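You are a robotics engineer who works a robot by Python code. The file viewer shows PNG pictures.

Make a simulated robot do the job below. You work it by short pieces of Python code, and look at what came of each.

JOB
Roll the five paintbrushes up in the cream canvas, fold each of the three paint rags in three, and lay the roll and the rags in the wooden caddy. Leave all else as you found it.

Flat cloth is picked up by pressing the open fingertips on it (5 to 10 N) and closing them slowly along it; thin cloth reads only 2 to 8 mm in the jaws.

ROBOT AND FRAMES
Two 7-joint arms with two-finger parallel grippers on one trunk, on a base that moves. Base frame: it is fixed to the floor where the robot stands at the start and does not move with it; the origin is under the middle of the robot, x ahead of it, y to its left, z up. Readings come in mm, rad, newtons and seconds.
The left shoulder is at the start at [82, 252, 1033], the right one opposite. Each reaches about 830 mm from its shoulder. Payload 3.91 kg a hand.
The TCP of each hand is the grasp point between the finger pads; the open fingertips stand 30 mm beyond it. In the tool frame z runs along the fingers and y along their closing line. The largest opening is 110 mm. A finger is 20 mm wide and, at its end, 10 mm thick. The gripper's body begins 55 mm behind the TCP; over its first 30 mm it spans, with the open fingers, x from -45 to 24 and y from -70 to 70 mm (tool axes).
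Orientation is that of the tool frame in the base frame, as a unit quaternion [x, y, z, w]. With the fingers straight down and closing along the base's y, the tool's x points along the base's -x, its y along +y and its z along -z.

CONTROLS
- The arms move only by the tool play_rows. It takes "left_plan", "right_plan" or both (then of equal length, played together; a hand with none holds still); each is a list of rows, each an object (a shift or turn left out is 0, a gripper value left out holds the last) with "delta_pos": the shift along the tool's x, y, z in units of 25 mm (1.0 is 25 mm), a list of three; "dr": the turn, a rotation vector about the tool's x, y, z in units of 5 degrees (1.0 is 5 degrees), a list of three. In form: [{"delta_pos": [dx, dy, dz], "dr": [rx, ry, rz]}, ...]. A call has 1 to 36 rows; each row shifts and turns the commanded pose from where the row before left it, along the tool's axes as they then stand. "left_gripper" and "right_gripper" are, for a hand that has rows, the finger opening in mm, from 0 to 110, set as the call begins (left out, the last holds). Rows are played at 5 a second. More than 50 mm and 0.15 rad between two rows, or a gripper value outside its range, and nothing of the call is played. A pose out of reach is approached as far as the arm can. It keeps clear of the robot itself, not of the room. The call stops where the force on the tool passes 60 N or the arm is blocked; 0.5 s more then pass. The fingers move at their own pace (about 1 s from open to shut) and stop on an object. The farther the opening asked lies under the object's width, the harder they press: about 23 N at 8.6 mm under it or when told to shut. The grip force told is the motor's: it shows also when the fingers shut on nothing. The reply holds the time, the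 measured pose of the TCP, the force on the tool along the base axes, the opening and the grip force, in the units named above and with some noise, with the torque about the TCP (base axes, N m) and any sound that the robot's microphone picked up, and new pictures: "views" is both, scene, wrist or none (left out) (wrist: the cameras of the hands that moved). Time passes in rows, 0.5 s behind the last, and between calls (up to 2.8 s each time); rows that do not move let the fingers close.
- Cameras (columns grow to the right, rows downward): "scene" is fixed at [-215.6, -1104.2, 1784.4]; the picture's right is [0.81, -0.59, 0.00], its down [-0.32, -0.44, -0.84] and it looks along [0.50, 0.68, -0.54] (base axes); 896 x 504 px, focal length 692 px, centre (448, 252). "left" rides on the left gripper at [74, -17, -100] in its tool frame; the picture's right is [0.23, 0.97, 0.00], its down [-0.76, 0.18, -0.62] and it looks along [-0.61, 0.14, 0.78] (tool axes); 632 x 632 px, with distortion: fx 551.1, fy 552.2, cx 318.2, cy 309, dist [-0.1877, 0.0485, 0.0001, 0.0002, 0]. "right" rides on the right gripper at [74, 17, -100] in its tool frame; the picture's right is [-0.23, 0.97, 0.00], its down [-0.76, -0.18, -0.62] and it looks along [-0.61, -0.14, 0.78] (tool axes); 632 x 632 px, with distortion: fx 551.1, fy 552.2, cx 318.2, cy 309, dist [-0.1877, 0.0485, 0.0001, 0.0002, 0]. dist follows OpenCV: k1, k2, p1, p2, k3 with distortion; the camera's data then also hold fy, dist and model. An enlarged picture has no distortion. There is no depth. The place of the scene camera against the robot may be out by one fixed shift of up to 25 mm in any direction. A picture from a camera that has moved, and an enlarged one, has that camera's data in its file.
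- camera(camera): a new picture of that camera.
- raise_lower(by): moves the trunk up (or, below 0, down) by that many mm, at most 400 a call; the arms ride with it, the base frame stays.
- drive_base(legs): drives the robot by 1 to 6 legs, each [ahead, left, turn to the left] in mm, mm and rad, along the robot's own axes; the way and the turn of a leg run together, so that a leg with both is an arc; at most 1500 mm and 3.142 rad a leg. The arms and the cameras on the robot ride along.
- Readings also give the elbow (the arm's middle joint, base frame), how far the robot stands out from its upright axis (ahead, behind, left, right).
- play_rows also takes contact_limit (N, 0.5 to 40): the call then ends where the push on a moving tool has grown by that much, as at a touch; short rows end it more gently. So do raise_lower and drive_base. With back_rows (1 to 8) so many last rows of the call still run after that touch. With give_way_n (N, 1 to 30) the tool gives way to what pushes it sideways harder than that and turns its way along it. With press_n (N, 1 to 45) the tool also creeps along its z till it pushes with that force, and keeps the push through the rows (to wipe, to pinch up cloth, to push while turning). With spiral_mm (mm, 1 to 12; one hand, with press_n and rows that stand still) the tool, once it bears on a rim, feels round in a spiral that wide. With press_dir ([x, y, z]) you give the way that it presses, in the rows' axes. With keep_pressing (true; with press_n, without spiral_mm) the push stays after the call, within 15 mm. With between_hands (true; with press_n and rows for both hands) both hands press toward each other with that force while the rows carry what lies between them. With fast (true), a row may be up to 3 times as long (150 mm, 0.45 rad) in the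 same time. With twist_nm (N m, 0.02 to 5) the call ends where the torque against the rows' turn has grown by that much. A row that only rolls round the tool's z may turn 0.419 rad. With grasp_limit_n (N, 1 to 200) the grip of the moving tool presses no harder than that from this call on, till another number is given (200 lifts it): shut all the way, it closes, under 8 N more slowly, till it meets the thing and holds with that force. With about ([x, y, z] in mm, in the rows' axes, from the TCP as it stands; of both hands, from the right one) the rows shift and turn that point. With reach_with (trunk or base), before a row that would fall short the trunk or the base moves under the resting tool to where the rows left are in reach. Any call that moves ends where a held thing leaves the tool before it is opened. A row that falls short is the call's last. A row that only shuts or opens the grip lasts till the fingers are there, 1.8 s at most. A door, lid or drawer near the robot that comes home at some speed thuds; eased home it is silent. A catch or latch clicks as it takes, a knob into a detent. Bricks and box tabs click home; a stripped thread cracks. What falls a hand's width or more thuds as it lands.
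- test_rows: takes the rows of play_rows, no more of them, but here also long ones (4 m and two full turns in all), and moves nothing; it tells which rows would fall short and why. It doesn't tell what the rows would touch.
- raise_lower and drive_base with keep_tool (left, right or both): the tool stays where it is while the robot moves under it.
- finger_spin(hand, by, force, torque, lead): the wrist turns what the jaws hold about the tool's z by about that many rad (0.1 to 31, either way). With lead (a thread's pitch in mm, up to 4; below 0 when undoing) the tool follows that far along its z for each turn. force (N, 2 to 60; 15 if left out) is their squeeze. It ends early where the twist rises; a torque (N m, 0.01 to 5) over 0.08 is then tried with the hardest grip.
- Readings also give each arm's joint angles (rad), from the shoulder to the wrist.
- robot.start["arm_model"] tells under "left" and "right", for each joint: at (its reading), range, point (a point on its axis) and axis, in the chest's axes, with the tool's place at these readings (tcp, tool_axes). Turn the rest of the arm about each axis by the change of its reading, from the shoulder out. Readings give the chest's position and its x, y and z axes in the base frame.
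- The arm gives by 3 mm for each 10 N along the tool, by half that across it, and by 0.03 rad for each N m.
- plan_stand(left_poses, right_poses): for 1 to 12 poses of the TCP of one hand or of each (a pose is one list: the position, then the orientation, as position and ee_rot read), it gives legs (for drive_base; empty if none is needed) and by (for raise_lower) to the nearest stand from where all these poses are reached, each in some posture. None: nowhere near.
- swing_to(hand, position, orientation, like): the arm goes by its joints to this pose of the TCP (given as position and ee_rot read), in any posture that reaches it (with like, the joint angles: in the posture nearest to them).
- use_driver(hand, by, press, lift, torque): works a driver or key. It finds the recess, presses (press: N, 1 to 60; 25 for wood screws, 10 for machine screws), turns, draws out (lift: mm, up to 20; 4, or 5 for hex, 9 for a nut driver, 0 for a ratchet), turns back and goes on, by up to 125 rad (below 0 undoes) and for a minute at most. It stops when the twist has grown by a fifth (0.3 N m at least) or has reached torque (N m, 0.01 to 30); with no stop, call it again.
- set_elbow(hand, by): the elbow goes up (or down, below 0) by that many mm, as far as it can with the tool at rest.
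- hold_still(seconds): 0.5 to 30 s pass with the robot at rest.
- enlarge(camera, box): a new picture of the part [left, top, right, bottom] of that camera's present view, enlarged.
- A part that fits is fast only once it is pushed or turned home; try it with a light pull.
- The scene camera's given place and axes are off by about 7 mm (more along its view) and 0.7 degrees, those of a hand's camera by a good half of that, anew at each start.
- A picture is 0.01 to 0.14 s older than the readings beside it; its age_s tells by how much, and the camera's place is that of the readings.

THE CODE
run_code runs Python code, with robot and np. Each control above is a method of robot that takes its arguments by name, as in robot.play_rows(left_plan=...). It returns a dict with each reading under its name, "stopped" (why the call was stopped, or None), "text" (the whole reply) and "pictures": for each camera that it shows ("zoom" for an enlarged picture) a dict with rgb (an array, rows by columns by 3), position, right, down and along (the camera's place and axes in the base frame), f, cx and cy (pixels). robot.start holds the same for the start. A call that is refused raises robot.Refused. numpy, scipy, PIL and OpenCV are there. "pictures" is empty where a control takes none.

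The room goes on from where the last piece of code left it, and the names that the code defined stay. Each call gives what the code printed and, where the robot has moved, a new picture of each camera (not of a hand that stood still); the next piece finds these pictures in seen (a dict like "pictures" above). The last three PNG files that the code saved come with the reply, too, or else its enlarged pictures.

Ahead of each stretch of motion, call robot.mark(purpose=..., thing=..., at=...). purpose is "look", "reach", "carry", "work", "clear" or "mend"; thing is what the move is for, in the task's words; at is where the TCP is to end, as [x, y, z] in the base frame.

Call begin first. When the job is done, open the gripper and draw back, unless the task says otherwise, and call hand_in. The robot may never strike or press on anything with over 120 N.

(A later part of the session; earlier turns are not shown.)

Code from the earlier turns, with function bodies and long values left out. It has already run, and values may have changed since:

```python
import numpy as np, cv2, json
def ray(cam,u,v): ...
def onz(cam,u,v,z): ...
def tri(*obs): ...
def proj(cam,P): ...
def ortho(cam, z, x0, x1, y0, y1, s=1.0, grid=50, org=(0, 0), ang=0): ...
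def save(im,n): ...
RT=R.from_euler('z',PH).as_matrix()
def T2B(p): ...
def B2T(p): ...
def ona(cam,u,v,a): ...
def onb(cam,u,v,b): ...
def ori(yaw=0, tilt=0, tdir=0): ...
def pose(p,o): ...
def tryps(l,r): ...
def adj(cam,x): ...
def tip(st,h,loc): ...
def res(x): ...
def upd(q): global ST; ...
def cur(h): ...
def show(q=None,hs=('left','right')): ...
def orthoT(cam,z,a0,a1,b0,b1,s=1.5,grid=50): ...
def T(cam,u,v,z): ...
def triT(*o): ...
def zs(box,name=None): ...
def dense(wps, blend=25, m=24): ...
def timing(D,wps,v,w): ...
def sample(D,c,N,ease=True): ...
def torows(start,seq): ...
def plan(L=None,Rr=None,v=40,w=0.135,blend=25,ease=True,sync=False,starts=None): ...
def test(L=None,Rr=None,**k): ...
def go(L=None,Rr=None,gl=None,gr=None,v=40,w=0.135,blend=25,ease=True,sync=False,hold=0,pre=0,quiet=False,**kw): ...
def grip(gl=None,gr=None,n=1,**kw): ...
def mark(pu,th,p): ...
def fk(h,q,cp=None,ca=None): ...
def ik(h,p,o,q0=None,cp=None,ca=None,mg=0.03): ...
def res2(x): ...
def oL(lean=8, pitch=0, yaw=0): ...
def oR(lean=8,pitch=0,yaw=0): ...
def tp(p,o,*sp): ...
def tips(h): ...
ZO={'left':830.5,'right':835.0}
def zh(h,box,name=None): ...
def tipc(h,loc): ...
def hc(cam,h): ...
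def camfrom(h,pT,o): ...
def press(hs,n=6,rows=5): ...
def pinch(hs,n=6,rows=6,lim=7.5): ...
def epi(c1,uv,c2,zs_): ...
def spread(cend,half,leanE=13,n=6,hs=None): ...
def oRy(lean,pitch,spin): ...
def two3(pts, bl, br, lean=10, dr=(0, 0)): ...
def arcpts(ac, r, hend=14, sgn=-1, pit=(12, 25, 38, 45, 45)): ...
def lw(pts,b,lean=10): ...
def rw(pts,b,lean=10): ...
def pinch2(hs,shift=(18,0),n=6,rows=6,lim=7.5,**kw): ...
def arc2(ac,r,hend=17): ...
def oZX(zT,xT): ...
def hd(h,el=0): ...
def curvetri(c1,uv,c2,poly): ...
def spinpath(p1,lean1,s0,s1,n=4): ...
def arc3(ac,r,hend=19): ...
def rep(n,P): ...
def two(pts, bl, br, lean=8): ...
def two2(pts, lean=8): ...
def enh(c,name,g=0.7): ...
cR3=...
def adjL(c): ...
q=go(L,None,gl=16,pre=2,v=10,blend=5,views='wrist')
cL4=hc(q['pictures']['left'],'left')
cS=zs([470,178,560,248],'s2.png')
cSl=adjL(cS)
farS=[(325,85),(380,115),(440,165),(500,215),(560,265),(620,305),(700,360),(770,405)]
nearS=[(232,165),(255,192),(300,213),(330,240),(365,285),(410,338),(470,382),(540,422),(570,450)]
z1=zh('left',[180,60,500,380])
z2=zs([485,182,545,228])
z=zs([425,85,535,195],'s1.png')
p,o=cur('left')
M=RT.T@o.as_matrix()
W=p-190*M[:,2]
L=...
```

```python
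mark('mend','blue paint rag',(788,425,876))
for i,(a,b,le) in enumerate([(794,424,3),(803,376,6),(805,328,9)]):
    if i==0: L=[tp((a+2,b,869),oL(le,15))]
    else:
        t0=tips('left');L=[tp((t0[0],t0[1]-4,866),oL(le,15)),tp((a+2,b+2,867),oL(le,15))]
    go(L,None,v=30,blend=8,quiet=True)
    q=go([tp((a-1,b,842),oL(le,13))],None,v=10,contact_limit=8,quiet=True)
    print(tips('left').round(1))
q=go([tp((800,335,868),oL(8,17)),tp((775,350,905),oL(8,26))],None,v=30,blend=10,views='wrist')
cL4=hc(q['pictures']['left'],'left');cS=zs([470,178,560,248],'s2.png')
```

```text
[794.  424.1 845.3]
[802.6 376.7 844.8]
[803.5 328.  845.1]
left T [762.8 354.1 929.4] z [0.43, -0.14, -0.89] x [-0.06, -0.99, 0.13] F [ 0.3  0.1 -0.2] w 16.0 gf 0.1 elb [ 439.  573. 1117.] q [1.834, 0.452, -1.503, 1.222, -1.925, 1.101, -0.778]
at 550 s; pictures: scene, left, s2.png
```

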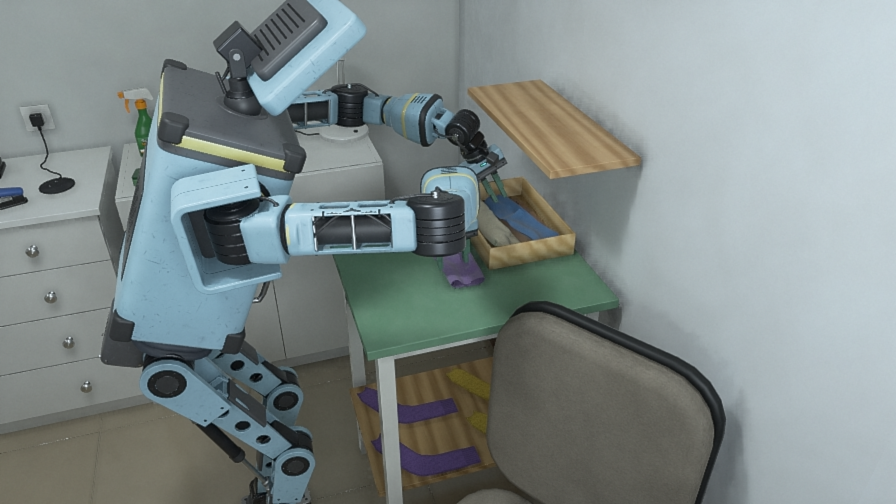

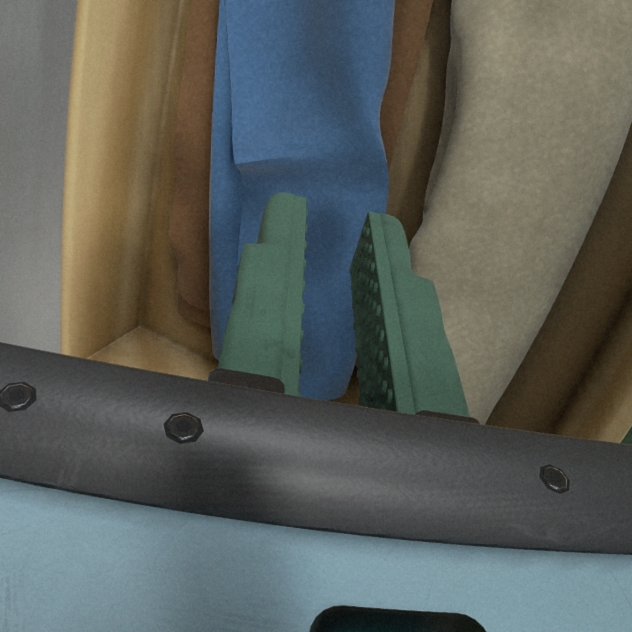

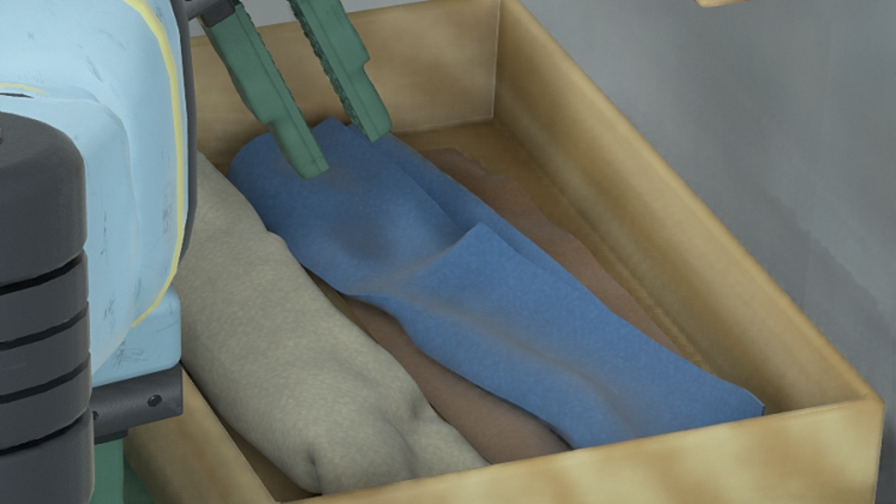

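```python
cSl=adjL(cS)
farS=[(350,122),(395,137),(440,172),(490,208),(540,248),(590,290),(640,330),(700,368),(762,400)]
nearS=[(228,178),(265,228),(300,262),(345,293),(385,310),(415,345),(470,385),(540,422),(570,448)]
for uv in [(212,340),(210,270),(210,200),(213,100),(219,0)]: print('far',uv,curvetri(cL4,uv,cSl,farS),T(cL4,*uv,852))
for uv in [(348,390),(387,200),(382,110),(395,0)]: print('near',uv,curvetri(cL4,uv,cSl,nearS),T(cL4,*uv,848))
print('ridge',triT((cL4,234,163),(cSl,481,223)))
print('near',[T(cSl,*uv,849).tolist() for uv in nearS])
print('far',[T(cSl,*uv,855).tolist() for uv in farS])
z2=zs([485,185,550,235]);enh(z2,'s1.png',0.7)
```

```text
far (212, 340) (array([832.5, 437.6, 854.5]), array([393., 136.])) [834.  439.6 852. ]
far (210, 270) (array([838.6, 404.3, 854.8]), array([442., 174.])) [840.2 405.9 852. ]
far (210, 200) (array([840.9, 372.4, 859. ]), array([482., 203.])) [845.1 375.4 852. ]
far (213, 100) (array([842.7, 333.2, 864.1]), array([530., 240.])) [850.6 336.  852. ]
far (219, 0) (array([845.9, 299.3, 865.7]), array([578., 280.])) [855.1 299.7 852. ]
near (348, 390) (array([769. , 439.6, 842.7]), array([234., 186.])) [767.8 435.7 848. ]
near (387, 200) (array([775.9, 352.8, 845.3]), array([336., 287.])) [775.2 352.  848. ]
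near (382, 110) (array([786.3, 322.6, 846.2]), array([394., 320.])) [785.8 322.3 848. ]
near (395, 0) (array([792. , 286.5, 845.6]), array([448., 369.])) [791.3 286.6 848. ]
ridge (array([831.9, 353.9, 861.6]), [0.5, 0.5])
near [[764.9, 434.9, 849.0], [764.4, 395.0, 849.0], [767.5, 367.6, 849.0], [774.8, 341.7, 849.0], [784.0, 326.1, 849.0], [784.8, 300.1, 849.0], [792.7, 268.9, 849.0], [806.1, 238.8, 849.0], [809.1, 220.0, 849.0]]
far [[820.7, 452.2, 855.0], [832.5, 436.0, 855.0], [838.1, 405.4, 855.0], [845.1, 374.4, 855.0], [850.7, 341.3, 855.0], [855.5, 307.9, 855.0], [860.8, 276.6, 855.0], [869.9, 246.3, 855.0], [881.2, 220.2, 855.0]]
at 550 s; pictures: s1.png
```

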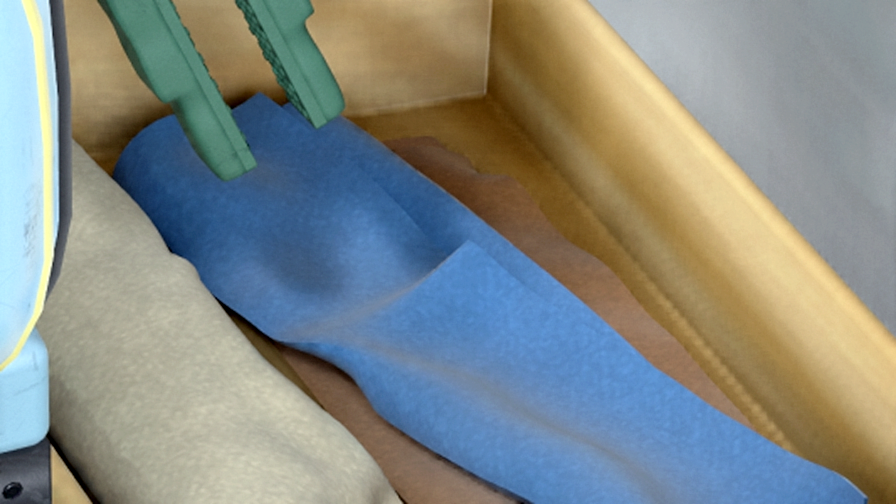

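```python
for z in (842,848):
    print('R',[T(cR3,*uv,z).tolist() for uv in [(300,296),(275,190),(250,100),(223,0),(523,251),(517,0),(425,180),(409,0)]])
oLg=oL(8,5,0)
L=[tp((680,350,920),oL(8,16)),tp((595,349,895),oLg),tp((579,348,ZO['left']+42),oLg)]
t=robot.test_rows(**plan(L,None))['text'];print(t[:300])
if 'every row' in t:
    mark('reach','purple paint rag',(574,352,ZO['left']+33))
    q=go(L,None,gl=44,blend=40,views='wrist')
    cL=hc(q['pictures']['left'],'left');print(tips('left'),tips('right'))
    cS=zs([440,170,585,275],'s2.png')
```

```text
R [[556.9, 108.8, 842.0], [558.7, 149.5, 842.0], [558.7, 179.7, 842.0], [559.0, 210.2, 842.0], [640.2, 106.4, 842.0], [645.6, 191.6, 842.0], [608.1, 140.9, 842.0], [612.5, 197.6, 842.0]]
R [[557.6, 112.0, 848.0], [559.3, 151.3, 848.0], [559.4, 180.4, 848.0], [559.6, 209.9, 848.0], [638.1, 109.6, 848.0], [643.3, 192.0, 848.0], [607.1, 143.0, 848.0], [611.3, 197.7, 848.0]]
every row is in reach
left T [575.7 352.8 901.6] z [0.09, -0.13, -0.99] x [-0.01, -0.99, 0.13] F [ 0.3 -0.3  0. ] w 43.9 gf 0.0 elb [ 401.  643. 1110.] q [1.798, 0.689, -1.538, 1.815, -1.759, 1.36, -0.449]
[578.34 348.78 871.99] [573.51 145.57 880.1 ]
at 552 s; pictures: scene, left, s2.png
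```

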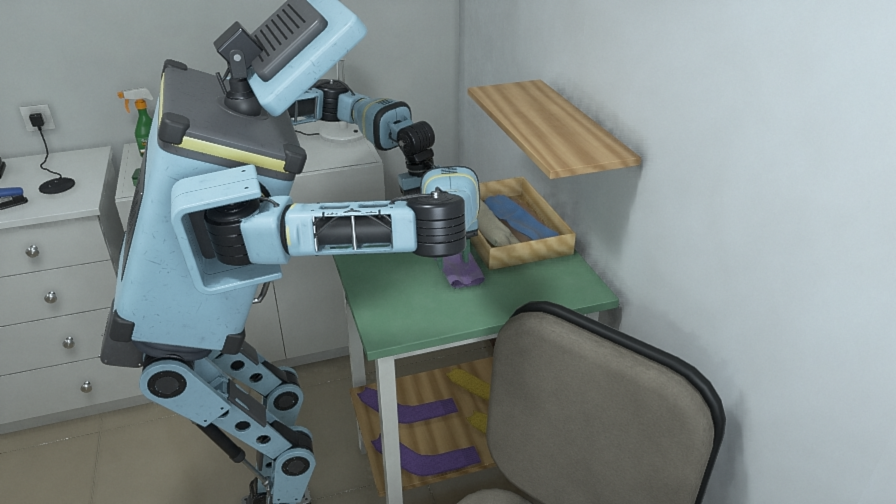

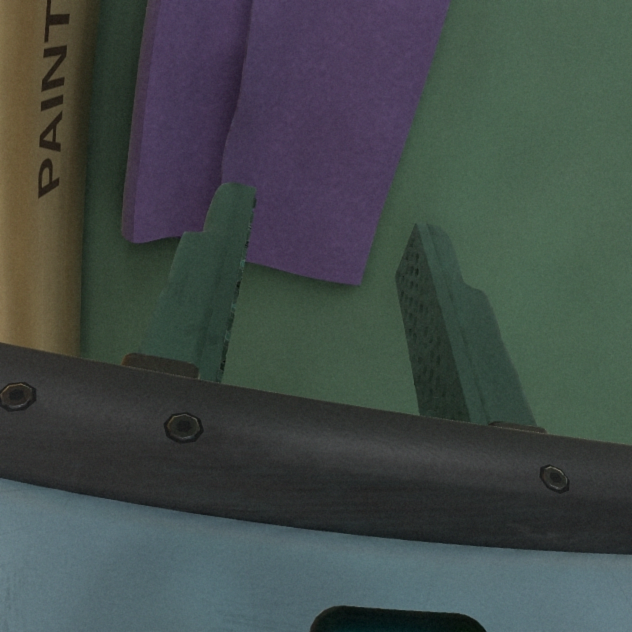

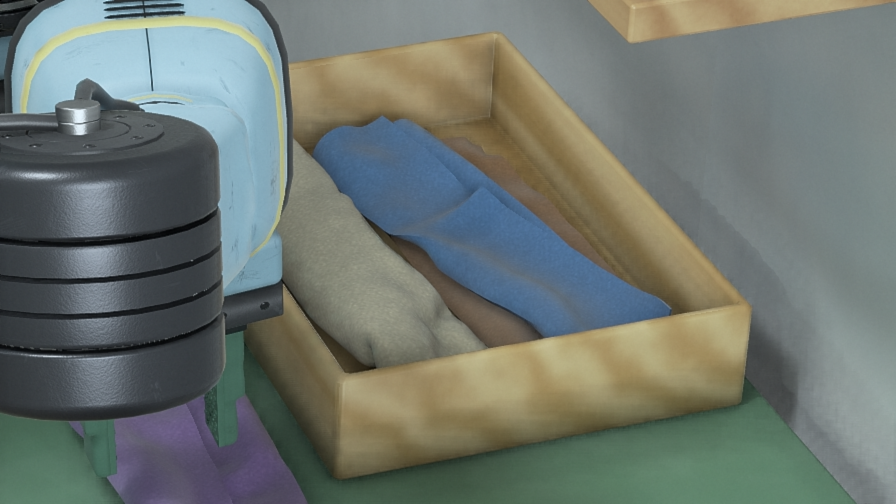

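```python
for z in (836,843):
    print('L',[T(cL,*uv,z).tolist() for uv in [(361,285),(385,200),(415,110),(452,0),(125,238),(147,0),(224,175),(251,0)]])
cS=zs([430,255,495,300],'s1.png')
for uv in []: pass
```

```text
L [[561.1, 379.4, 836.0], [561.4, 346.9, 836.0], [560.3, 316.3, 836.0], [558.8, 282.4, 836.0], [647.4, 381.9, 836.0], [647.3, 301.8, 836.0], [615.1, 351.2, 836.0], [615.9, 296.1, 836.0]]
L [[562.0, 375.9, 843.0], [562.4, 344.7, 843.0], [561.2, 315.4, 843.0], [559.8, 282.8, 843.0], [644.9, 378.4, 843.0], [644.8, 301.4, 843.0], [613.9, 348.8, 843.0], [614.7, 296.0, 843.0]]
at 552 s; pictures: s1.png
```

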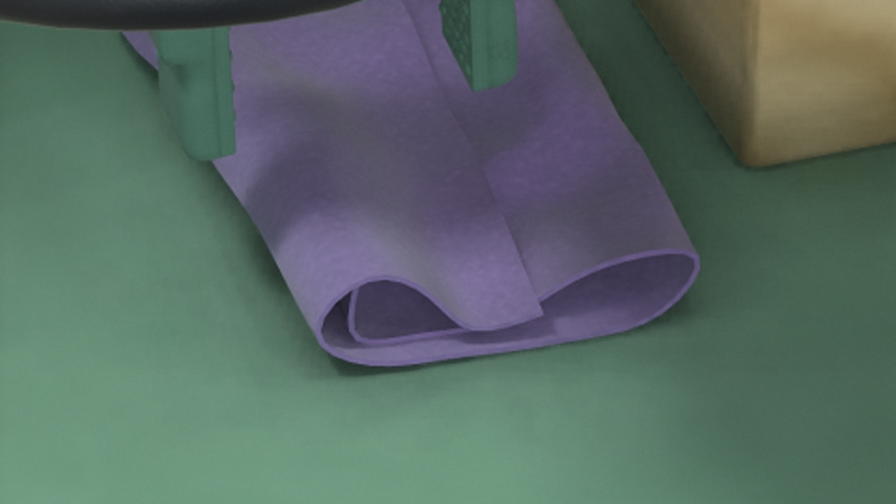

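```python
oLg=oL(8,5,0);oRg=oR(8,5,0)
L=[tp((574.5,348,ZO['left']+24),oLg),tp((574.5,348,ZO['left']+5),oLg)]
Rr=[tp((571.5,146,ZO['right']+24),oRg),tp((571.5,146,ZO['right']+5),oRg)]
go(L,Rr,gl=35,gr=35,sync=True,v=14,blend=5)
press(['left','right'],5,3)
q=pinch2(['left','right'],shift=(13,0),n=5,views='wrist')
cS=zs([430,250,495,300],'s1.png')
```

```text
left T [572.8 351.4 865.6] z [0.08, -0.14, -0.99] x [-0.01, -0.99, 0.14] F [ 0.3 -0.2 -0.1] w 35.0 gf 0.1 elb [ 399.  641. 1096.] q [1.751, 0.682, -1.585, 1.792, -1.803, 1.285, -0.452]
right T [569.5 141.7 869.9] z [0.08, 0.14, -0.99] x [-0.02, 0.99, 0.14] F [ 0.2 -0.2  0.2] w 34.7 gf 0.1 elb [ 448. -157. 1157.] q [2.004, 0.412, -1.904, 1.71, -1.655, 1.089, -0.258]
left T [572.7 351.5 861.4] z [0.08, -0.14, -0.99] x [-0.01, -0.99, 0.14] F [0.3 0.1 3.3] w 35.0 gf 0.0 elb [ 399.  640. 1094.] q [1.742, 0.679, -1.587, 1.785, -1.812, 1.278, -0.454]
right T [569.6 142.6 866.4] z [0.08, 0.14, -0.99] x [-0.02, 0.99, 0.14] F [-0.3 -0.8  4.3] w 34.7 gf 0.1 elb [ 449. -156. 1155.] q [1.997, 0.407, -1.906, 1.702, -1.66, 1.084, -0.26]
[array([575.1, 347.2, 831.8]), array([572.1, 146.8, 836.8])]
left T [586.  350.6 861.4] z [0.09, -0.14, -0.99] x [-0.01, -0.99, 0.14] F [-0.2  0.3  3.6] w 15.0 gf 2.1 elb [ 403.  634. 1094.] q [1.745, 0.658, -1.581, 1.735, -1.803, 1.278, -0.485]
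right T [582.3 143.5 866.3] z [0.09, 0.14, -0.99] x [-0.02, 0.99, 0.14] F [-0.2 -0.2  4. ] w 15.0 gf 3.3 elb [ 450. -151. 1153.] q [1.991, 0.393, -1.897, 1.653, -1.649, 1.087, -0.295]
[array([588.6, 346.4, 831.8]), array([585. , 147.6, 836.7])]
at 556 s; pictures: scene, right, left, s1.png
```

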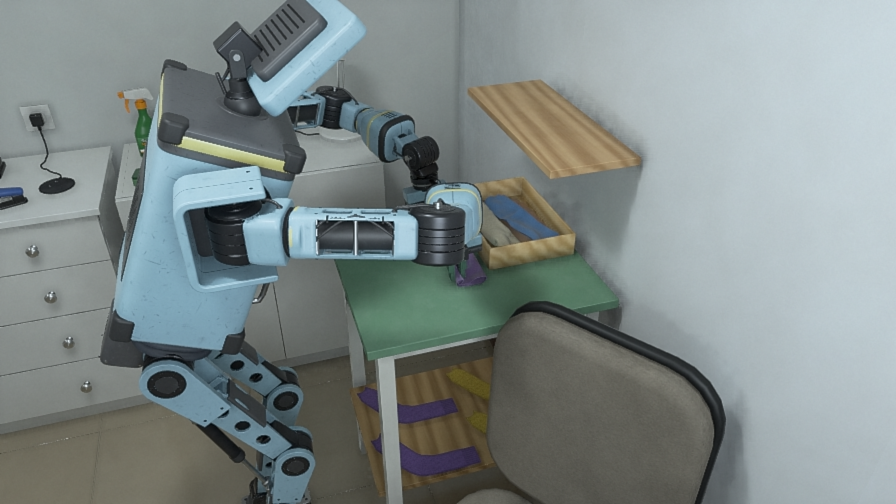

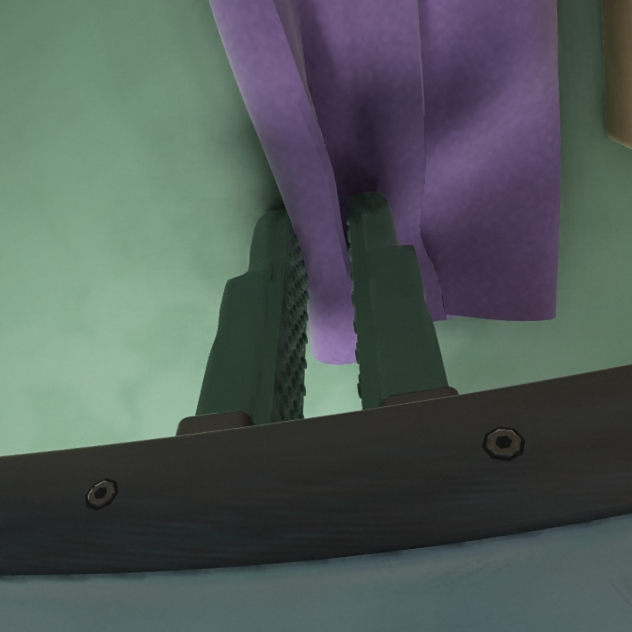

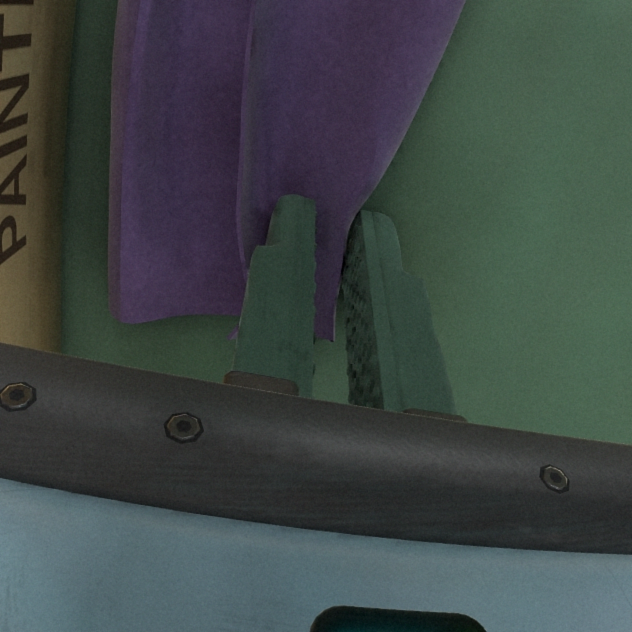

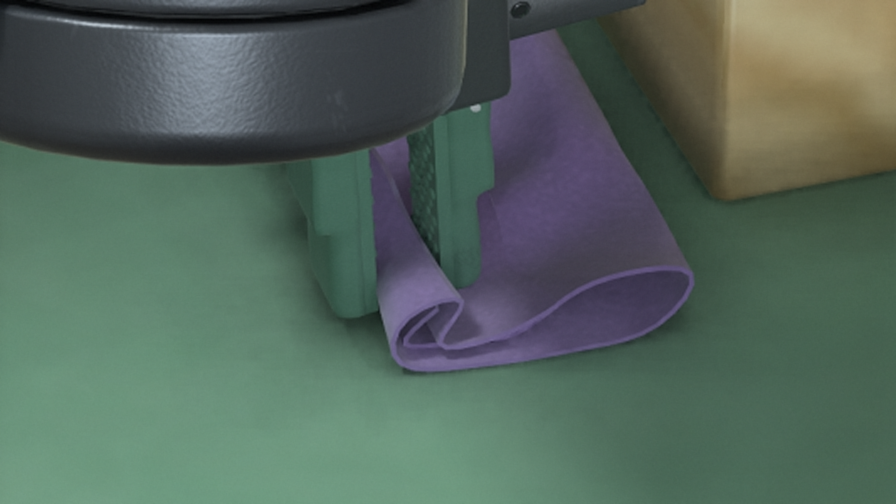

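```python
z1=zh('left',[190,130,430,370]);enh(z1,'l.png',0.6)
z2=zh('right',[230,140,470,380]);enh(z2,'r.png',0.7)
```

```text
at 556 s; pictures: l.png, r.png
```

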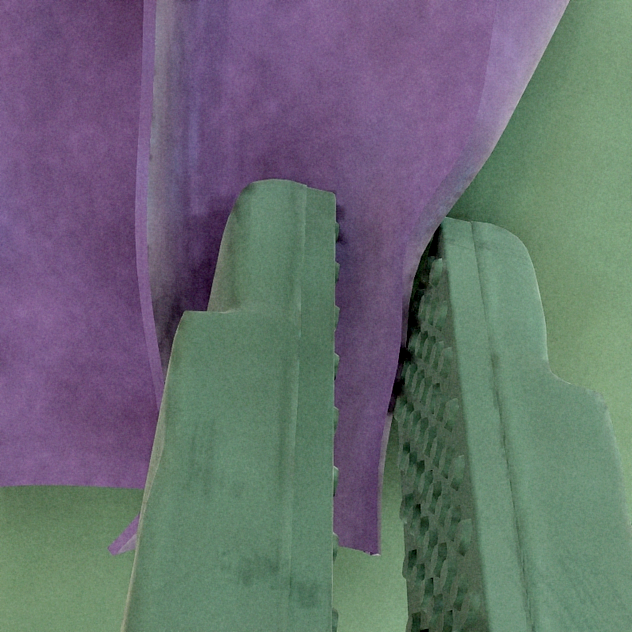

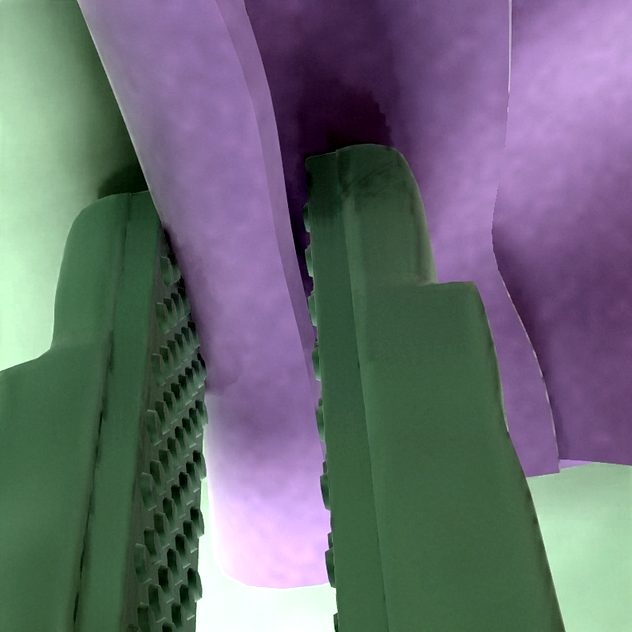

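```python
q=pinch2(['left','right'],shift=(3,0),n=3,rows=5,lim=14,views='wrist')
cS=zs([430,250,495,300],'s1.png')
```

```text
left T [588.3 350.6 863.9] z [0.09, -0.15, -0.99] x [-0.01, -0.99, 0.15] F [-0.8 -1.   3.6] w 4.8 gf 12.8 elb [ 403.  634. 1094.] q [1.747, 0.656, -1.574, 1.726, -1.794, 1.279, -0.497]
right T [585.  143.5 867. ] z [0.09, 0.13, -0.99] x [-0.02, 0.99, 0.13] F [-0.7 -0.1  3.6] w 11.9 gf 13.4 elb [ 450. -149. 1153.] q [1.991, 0.387, -1.895, 1.641, -1.646, 1.091, -0.302]
[array([590.8, 346.2, 834.3]), array([587.7, 147.6, 837.4])]
at 558 s; pictures: scene, left, s1.png
```

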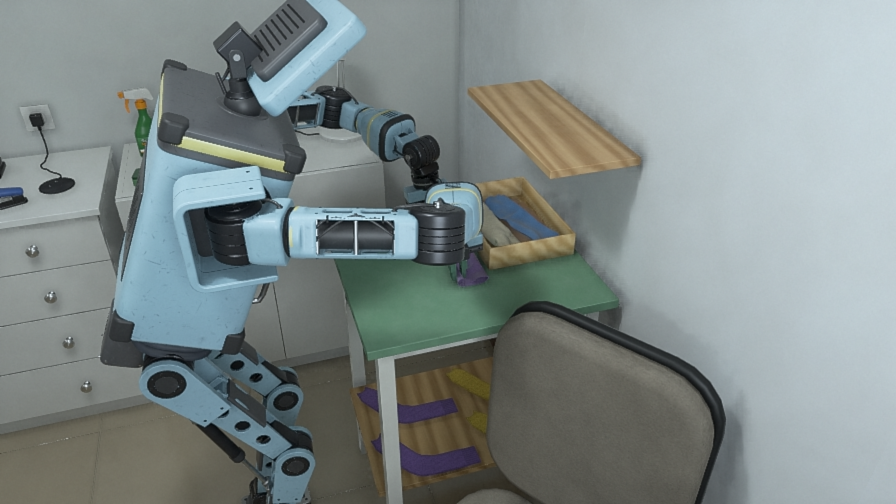

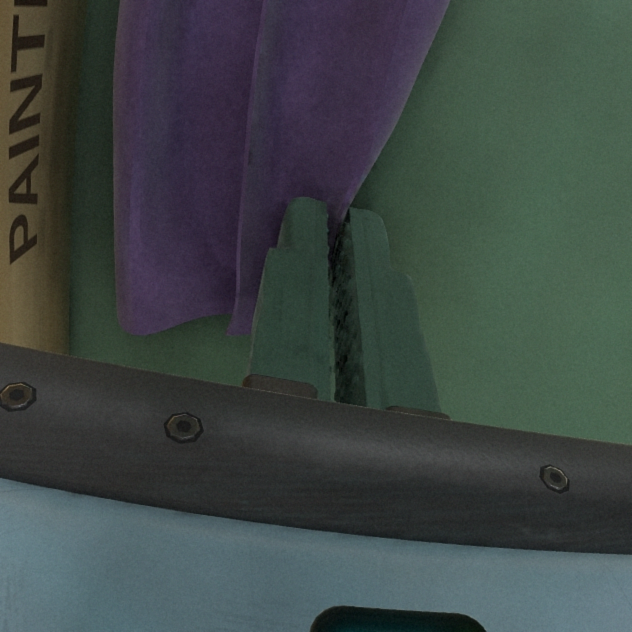

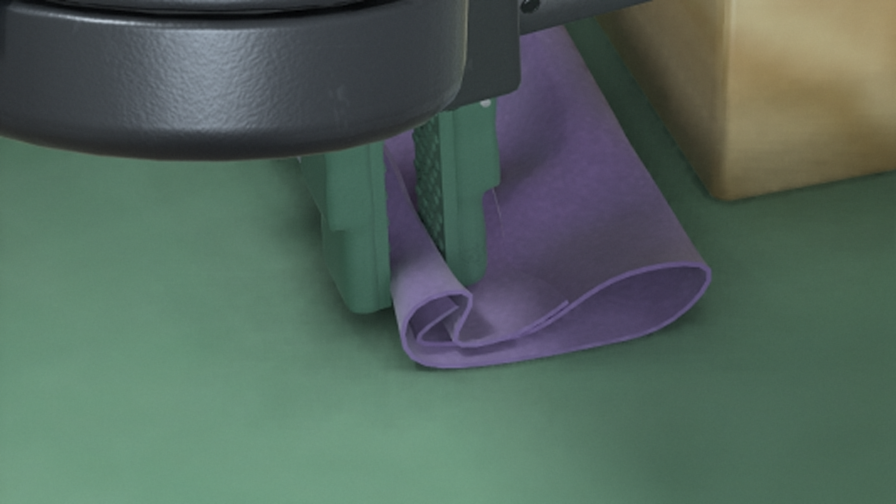

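```python
pts=[(588,247,32,7,-0.8,198.5),(592,249,85,14,-0.5,198.5),(640,275,140,28,0,198),(745,315,138,40,0,198),(820,321,110,44,0,198)]
L,Rr=two2(pts)
t=robot.test_rows(**plan(L,Rr,sync=True,v=26))['text'];print(t[:400])
if 'every row' in t:
    mark('carry','purple paint rag',L[-1][0])
    q=go(L,Rr,sync=True,v=26,blend=40,views='wrist')
    cS=zs([490,180,585,270],'s2.png');print(tips('left'),tips('right'))
    cL=hc(q['pictures']['left'],'left');cR=hc(q['pictures']['right'],'right')
```

```text
every row is in reach
left T [800.3 423.9 959.7] z [0.69, -0.13, -0.71] x [-0.1, -0.99, 0.09] F [ 0.   0.  -0.1] w 3.7 gf 11.8 elb [ 414.  623. 1118.] q [1.824, 0.618, -1.501, 1.316, -2.162, 0.855, -0.744]
right T [800.6 217.4 965.1] z [0.68, 0.14, -0.72] x [-0.09, 0.99, 0.1] F [-0.3  0.1  0.2] w 3.7 gf 13.3 elb [ 465.  -31. 1166.] q [2.025, 0.026, -1.876, 0.97, -2.04, 0.829, -0.372]
[820.93 419.94 938.32] [821.13 221.57 943.6 ]
at 562 s; pictures: scene, right, left, s2.png
```

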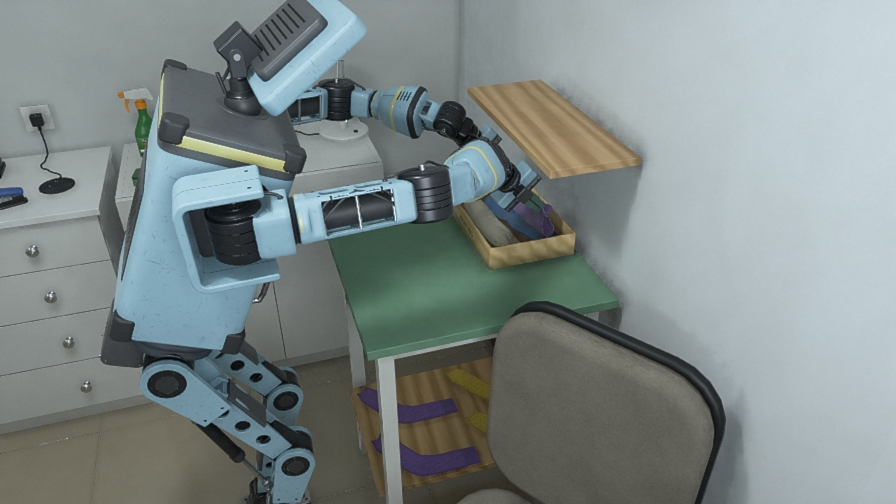

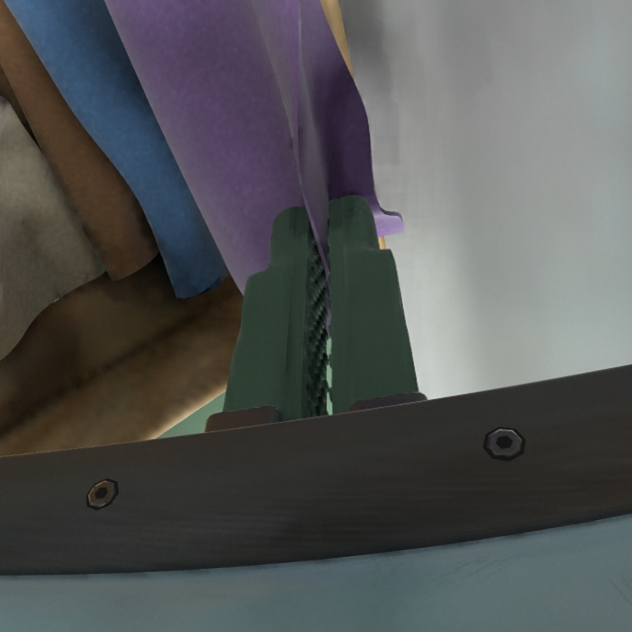

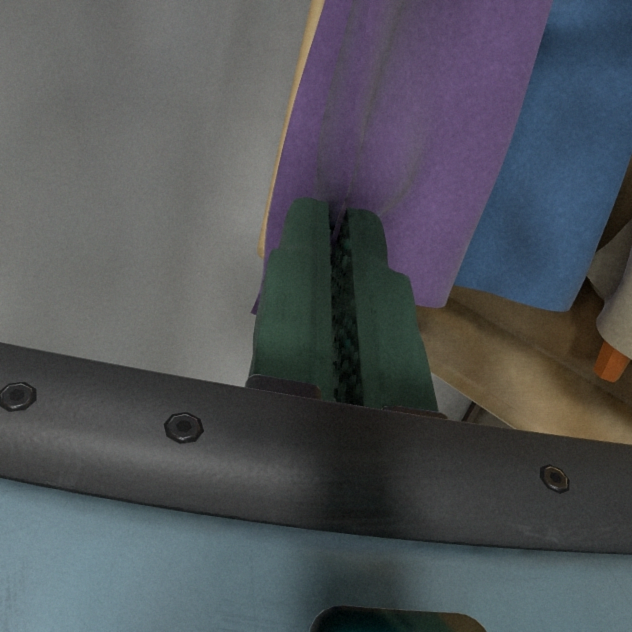

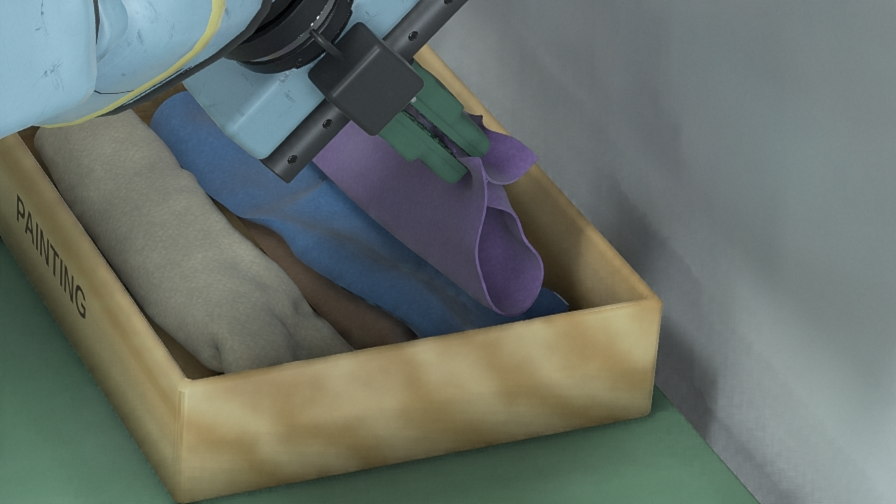

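```python
for uv in [(512,316),(543,270),(477,250),(482,160),(537,160),(500,184),(488,207)]:
    print(uv,onb(cS,*uv,184).round(1))
for z in (890,880,870):
    print(z,[T(cL,*uv,z).tolist() for uv in [(443,306),(500,170),(552,0)]],[T(cR,*uv,z+4).tolist() for uv in [(243,295),(180,160),(103,0)]])
z2=zs([520,195,570,245]);enh(z2,'s1.png',0.7)
z1=zh('left',[230,0,560,330]);enh(z1,'l.png',0.6)
```

```text
(512, 316) [833.7 184.  882.7]
(543, 270) [846.3 184.  903.6]
(477, 250) [813.8 184.  919.3]
(482, 160) [812.2 184.  963.4]
(537, 160) [838.  184.  959.1]
(500, 184) [821.7 184.  950.3]
(488, 207) [817.1 184.  939.9]
890 [[801.8, 446.6, 890.0], [799.8, 396.7, 890.0], [801.9, 346.5, 890.0]] [[815.2, 191.9, 894.0], [809.4, 244.4, 894.0], [802.5, 295.1, 894.0]]
880 [[805.8, 451.8, 880.0], [803.7, 398.7, 880.0], [805.9, 345.4, 880.0]] [[820.1, 186.6, 884.0], [813.9, 242.4, 884.0], [806.6, 296.2, 884.0]]
870 [[809.8, 456.9, 870.0], [807.6, 400.7, 870.0], [809.9, 344.4, 870.0]] [[824.9, 181.3, 874.0], [818.4, 240.3, 874.0], [810.6, 297.3, 874.0]]
at 562 s; pictures: s1.png, l.png
```

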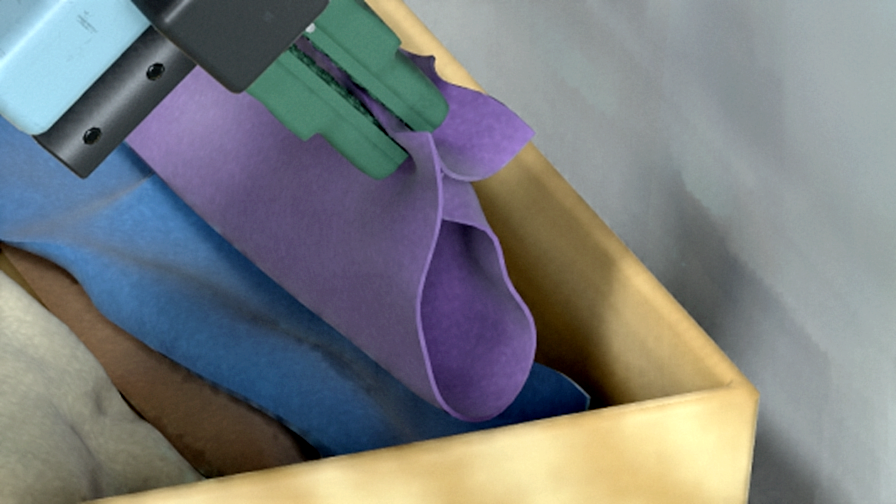

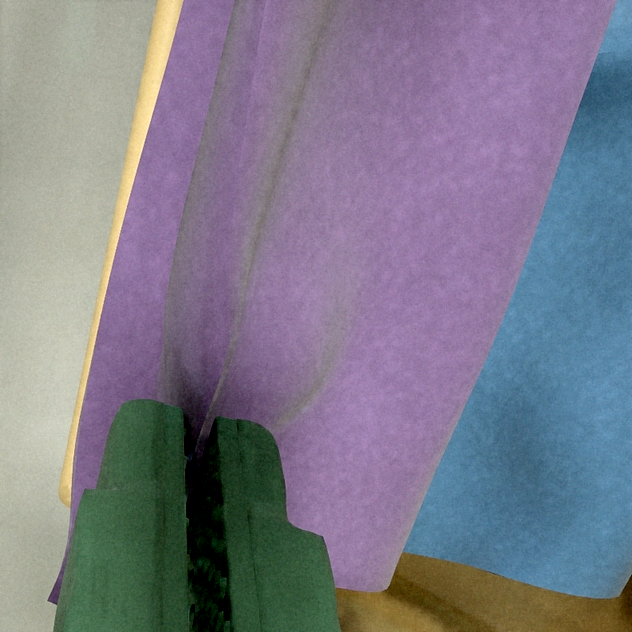

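```python
L=lw([(857,105,46),(855,93,46),(835,82,43),(818,63,38),(808,42,32)],420,8)
Rr=rw([(855,105,46),(854,95,46),(836,84,43),(821,66,38),(811,45,32)],222,8)
t=robot.test_rows(**plan(L,Rr,sync=True,v=12))['text'];print(t[:400])
if 'every row' in t:
    mark('carry','purple paint rag',L[-1][0])
    q=go(L,Rr,sync=True,v=12,blend=10,views='wrist',contact_limit=8)
    cS=zs([490,185,585,265],'s2.png');print(tips('left'),tips('right'))
```

```text
every row is in reach
left T [792.  424.9 898. ] z [0.52, -0.14, -0.84] x [-0.07, -0.99, 0.12] F [ 0.2 -0.3  0.1] w 3.7 gf 12.5 elb [ 425.  598. 1099.] q [1.766, 0.538, -1.497, 1.136, -1.955, 0.916, -0.922]
right T [795.  217.9 905.4] z [0.53, 0.14, -0.84] x [-0.08, 0.99, 0.12] F [ 0.2  0.2 -0.1] w 3.7 gf 13.5 elb [ 460.    1. 1127.] q [1.901, -0.065, -1.799, 0.714, -1.82, 0.873, -0.672]
[807.78 420.61 872.82] [810.81 222.18 880.28]
at 567 s; pictures: scene, right, left, s2.png
```

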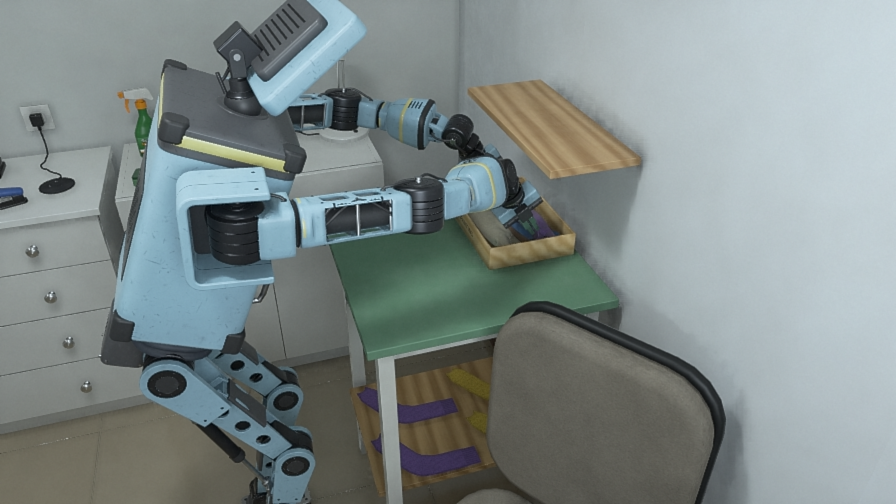

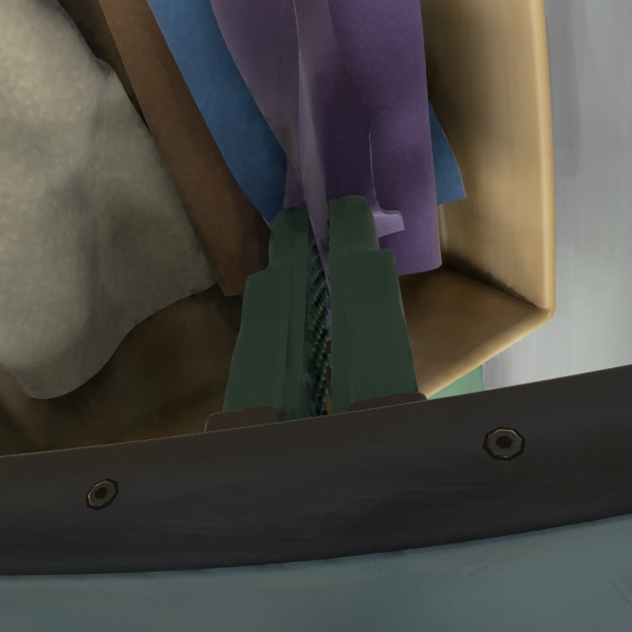

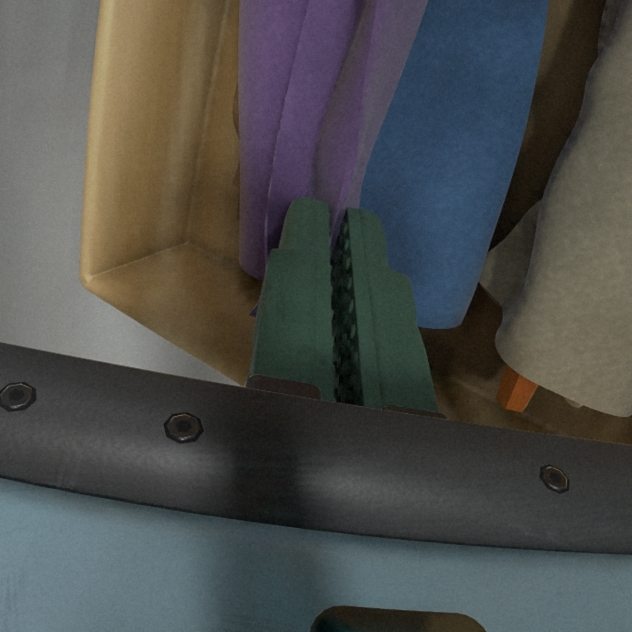

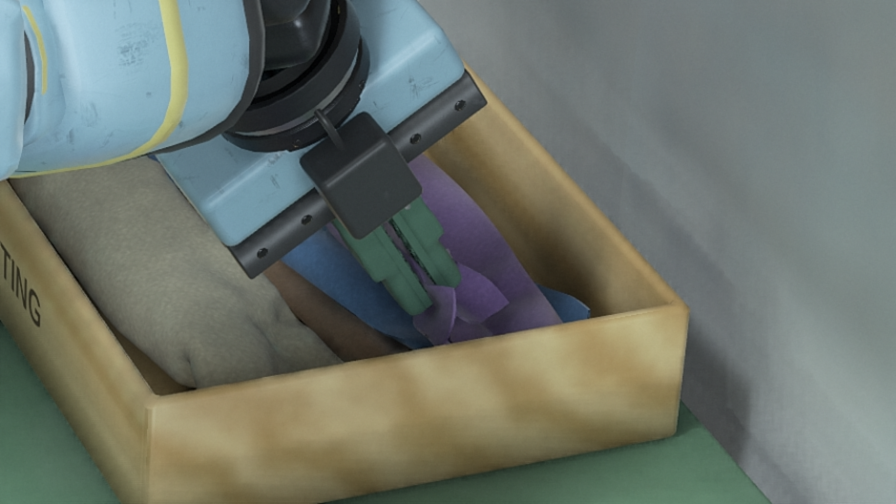

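```python
cL=hc(q['pictures']['left'],'left');cR=hc(q['pictures']['right'],'right')
for z in (865,875,885):
    print(z,'L',[T(cL,*uv,z-4).tolist() for uv in [(240,260),(239,120),(241,0),(360,200),(428,0)]])
    print(z,'R',[T(cR,*uv,z).tolist() for uv in [(441,266),(430,110),(419,0),(287,160),(212,0)]])
farS=[(425,155),(460,190),(495,232),(530,280),(562,322)]
for uv in [(436,190),(430,110),(424,50),(419,0)]: print(curvetri(cR,uv,cS,farS))
z2=zs([520,205,570,250]);enh(z2,'s1.png',0.7)
```

```text
865 L [[842.4, 447.3, 861.0], [852.0, 402.7, 861.0], [859.0, 368.2, 861.0], [806.3, 412.4, 861.0], [802.8, 357.2, 861.0]]
865 R [[858.7, 186.0, 865.0], [863.3, 240.5, 865.0], [865.8, 274.0, 865.0], [810.9, 240.8, 865.0], [802.1, 286.1, 865.0]]
875 L [[835.7, 441.5, 871.0], [844.7, 400.1, 871.0], [851.2, 368.0, 871.0], [802.2, 409.1, 871.0], [799.1, 357.9, 871.0]]
875 R [[850.9, 192.5, 875.0], [855.3, 243.1, 875.0], [857.6, 274.3, 875.0], [806.5, 243.4, 875.0], [798.4, 285.5, 875.0]]
885 L [[829.1, 435.6, 881.0], [837.4, 397.4, 881.0], [843.4, 367.9, 881.0], [798.2, 405.7, 881.0], [795.3, 358.5, 881.0]]
885 R [[843.2, 199.0, 885.0], [847.2, 245.8, 885.0], [849.3, 274.5, 885.0], [802.2, 246.0, 885.0], [794.7, 284.9, 885.0]]
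(array([864.1, 212.8, 863.1]), array([557., 316.]))
(array([878.2, 235.7, 846.9]), array([559., 318.]))
(array([881.5, 256.4, 844.4]), array([543., 297.]))
(array([880.5, 273.5, 847.3]), array([523., 270.]))
at 567 s; pictures: s1.png
```

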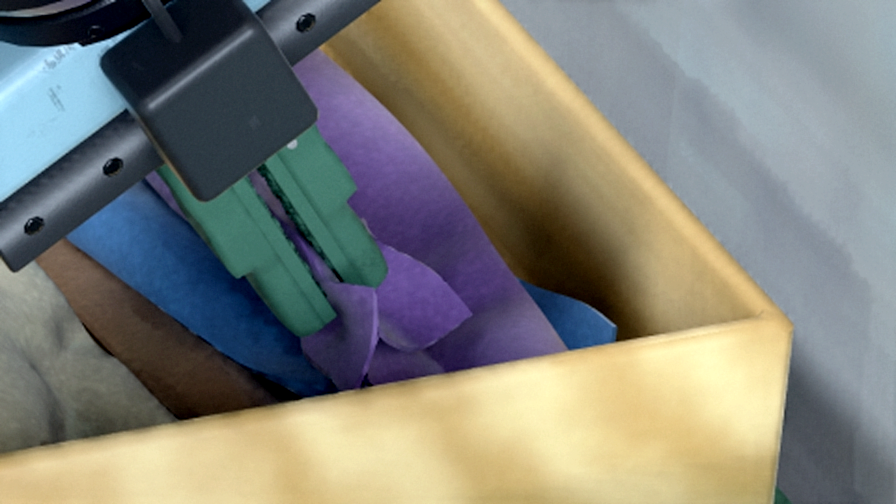

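```python
L=lw([(795,39,32)],420,8);Rr=rw([(799,41,32)],222,8)
go(L,Rr,sync=True,v=10,quiet=True)
L=lw([(793,41,32),(783,46,32),(768,66,29),(755,95,24)],420,8)
Rr=rw([(797,42,32),(786,46,32),(770,66,29),(755,95,24)],221,8)
t=robot.test_rows(**plan(L,Rr,sync=True,v=14))['text'];print(t[:400])
if 'every row' in t:
    mark('clear','purple paint rag',L[-1][0])
    q=go(L,Rr,gl=18,gr=18,pre=2,sync=True,v=14,blend=10,views='wrist')
    cS=zs([490,180,585,270],'s2.png');print(tips('left'),tips('right'))
    cL=hc(q['pictures']['left'],'left');cR=hc(q['pictures']['right'],'right')
```

```text
every row is in reach
left T [743.2 423.6 953.1] z [0.4, -0.14, -0.9] x [-0.05, -0.99, 0.12] F [ 0.1 -0.3  0. ] w 18.7 gf 0.1 elb [ 414.  627. 1134.] q [1.883, 0.635, -1.508, 1.351, -1.834, 1.145, -0.846]
right T [742.  216.4 957.4] z [0.4, 0.14, -0.9] x [-0.06, 0.99, 0.13] F [ 0.3 -0.2  0. ] w 17.7 gf 0.1 elb [ 466.  -43. 1168.] q [2.025, 0.068, -1.758, 1.035, -1.733, 1.077, -0.555]
[755.33 419.51 925.97] [754.07 220.76 930.29]
at 570 s; pictures: scene, right, left, s2.png
```

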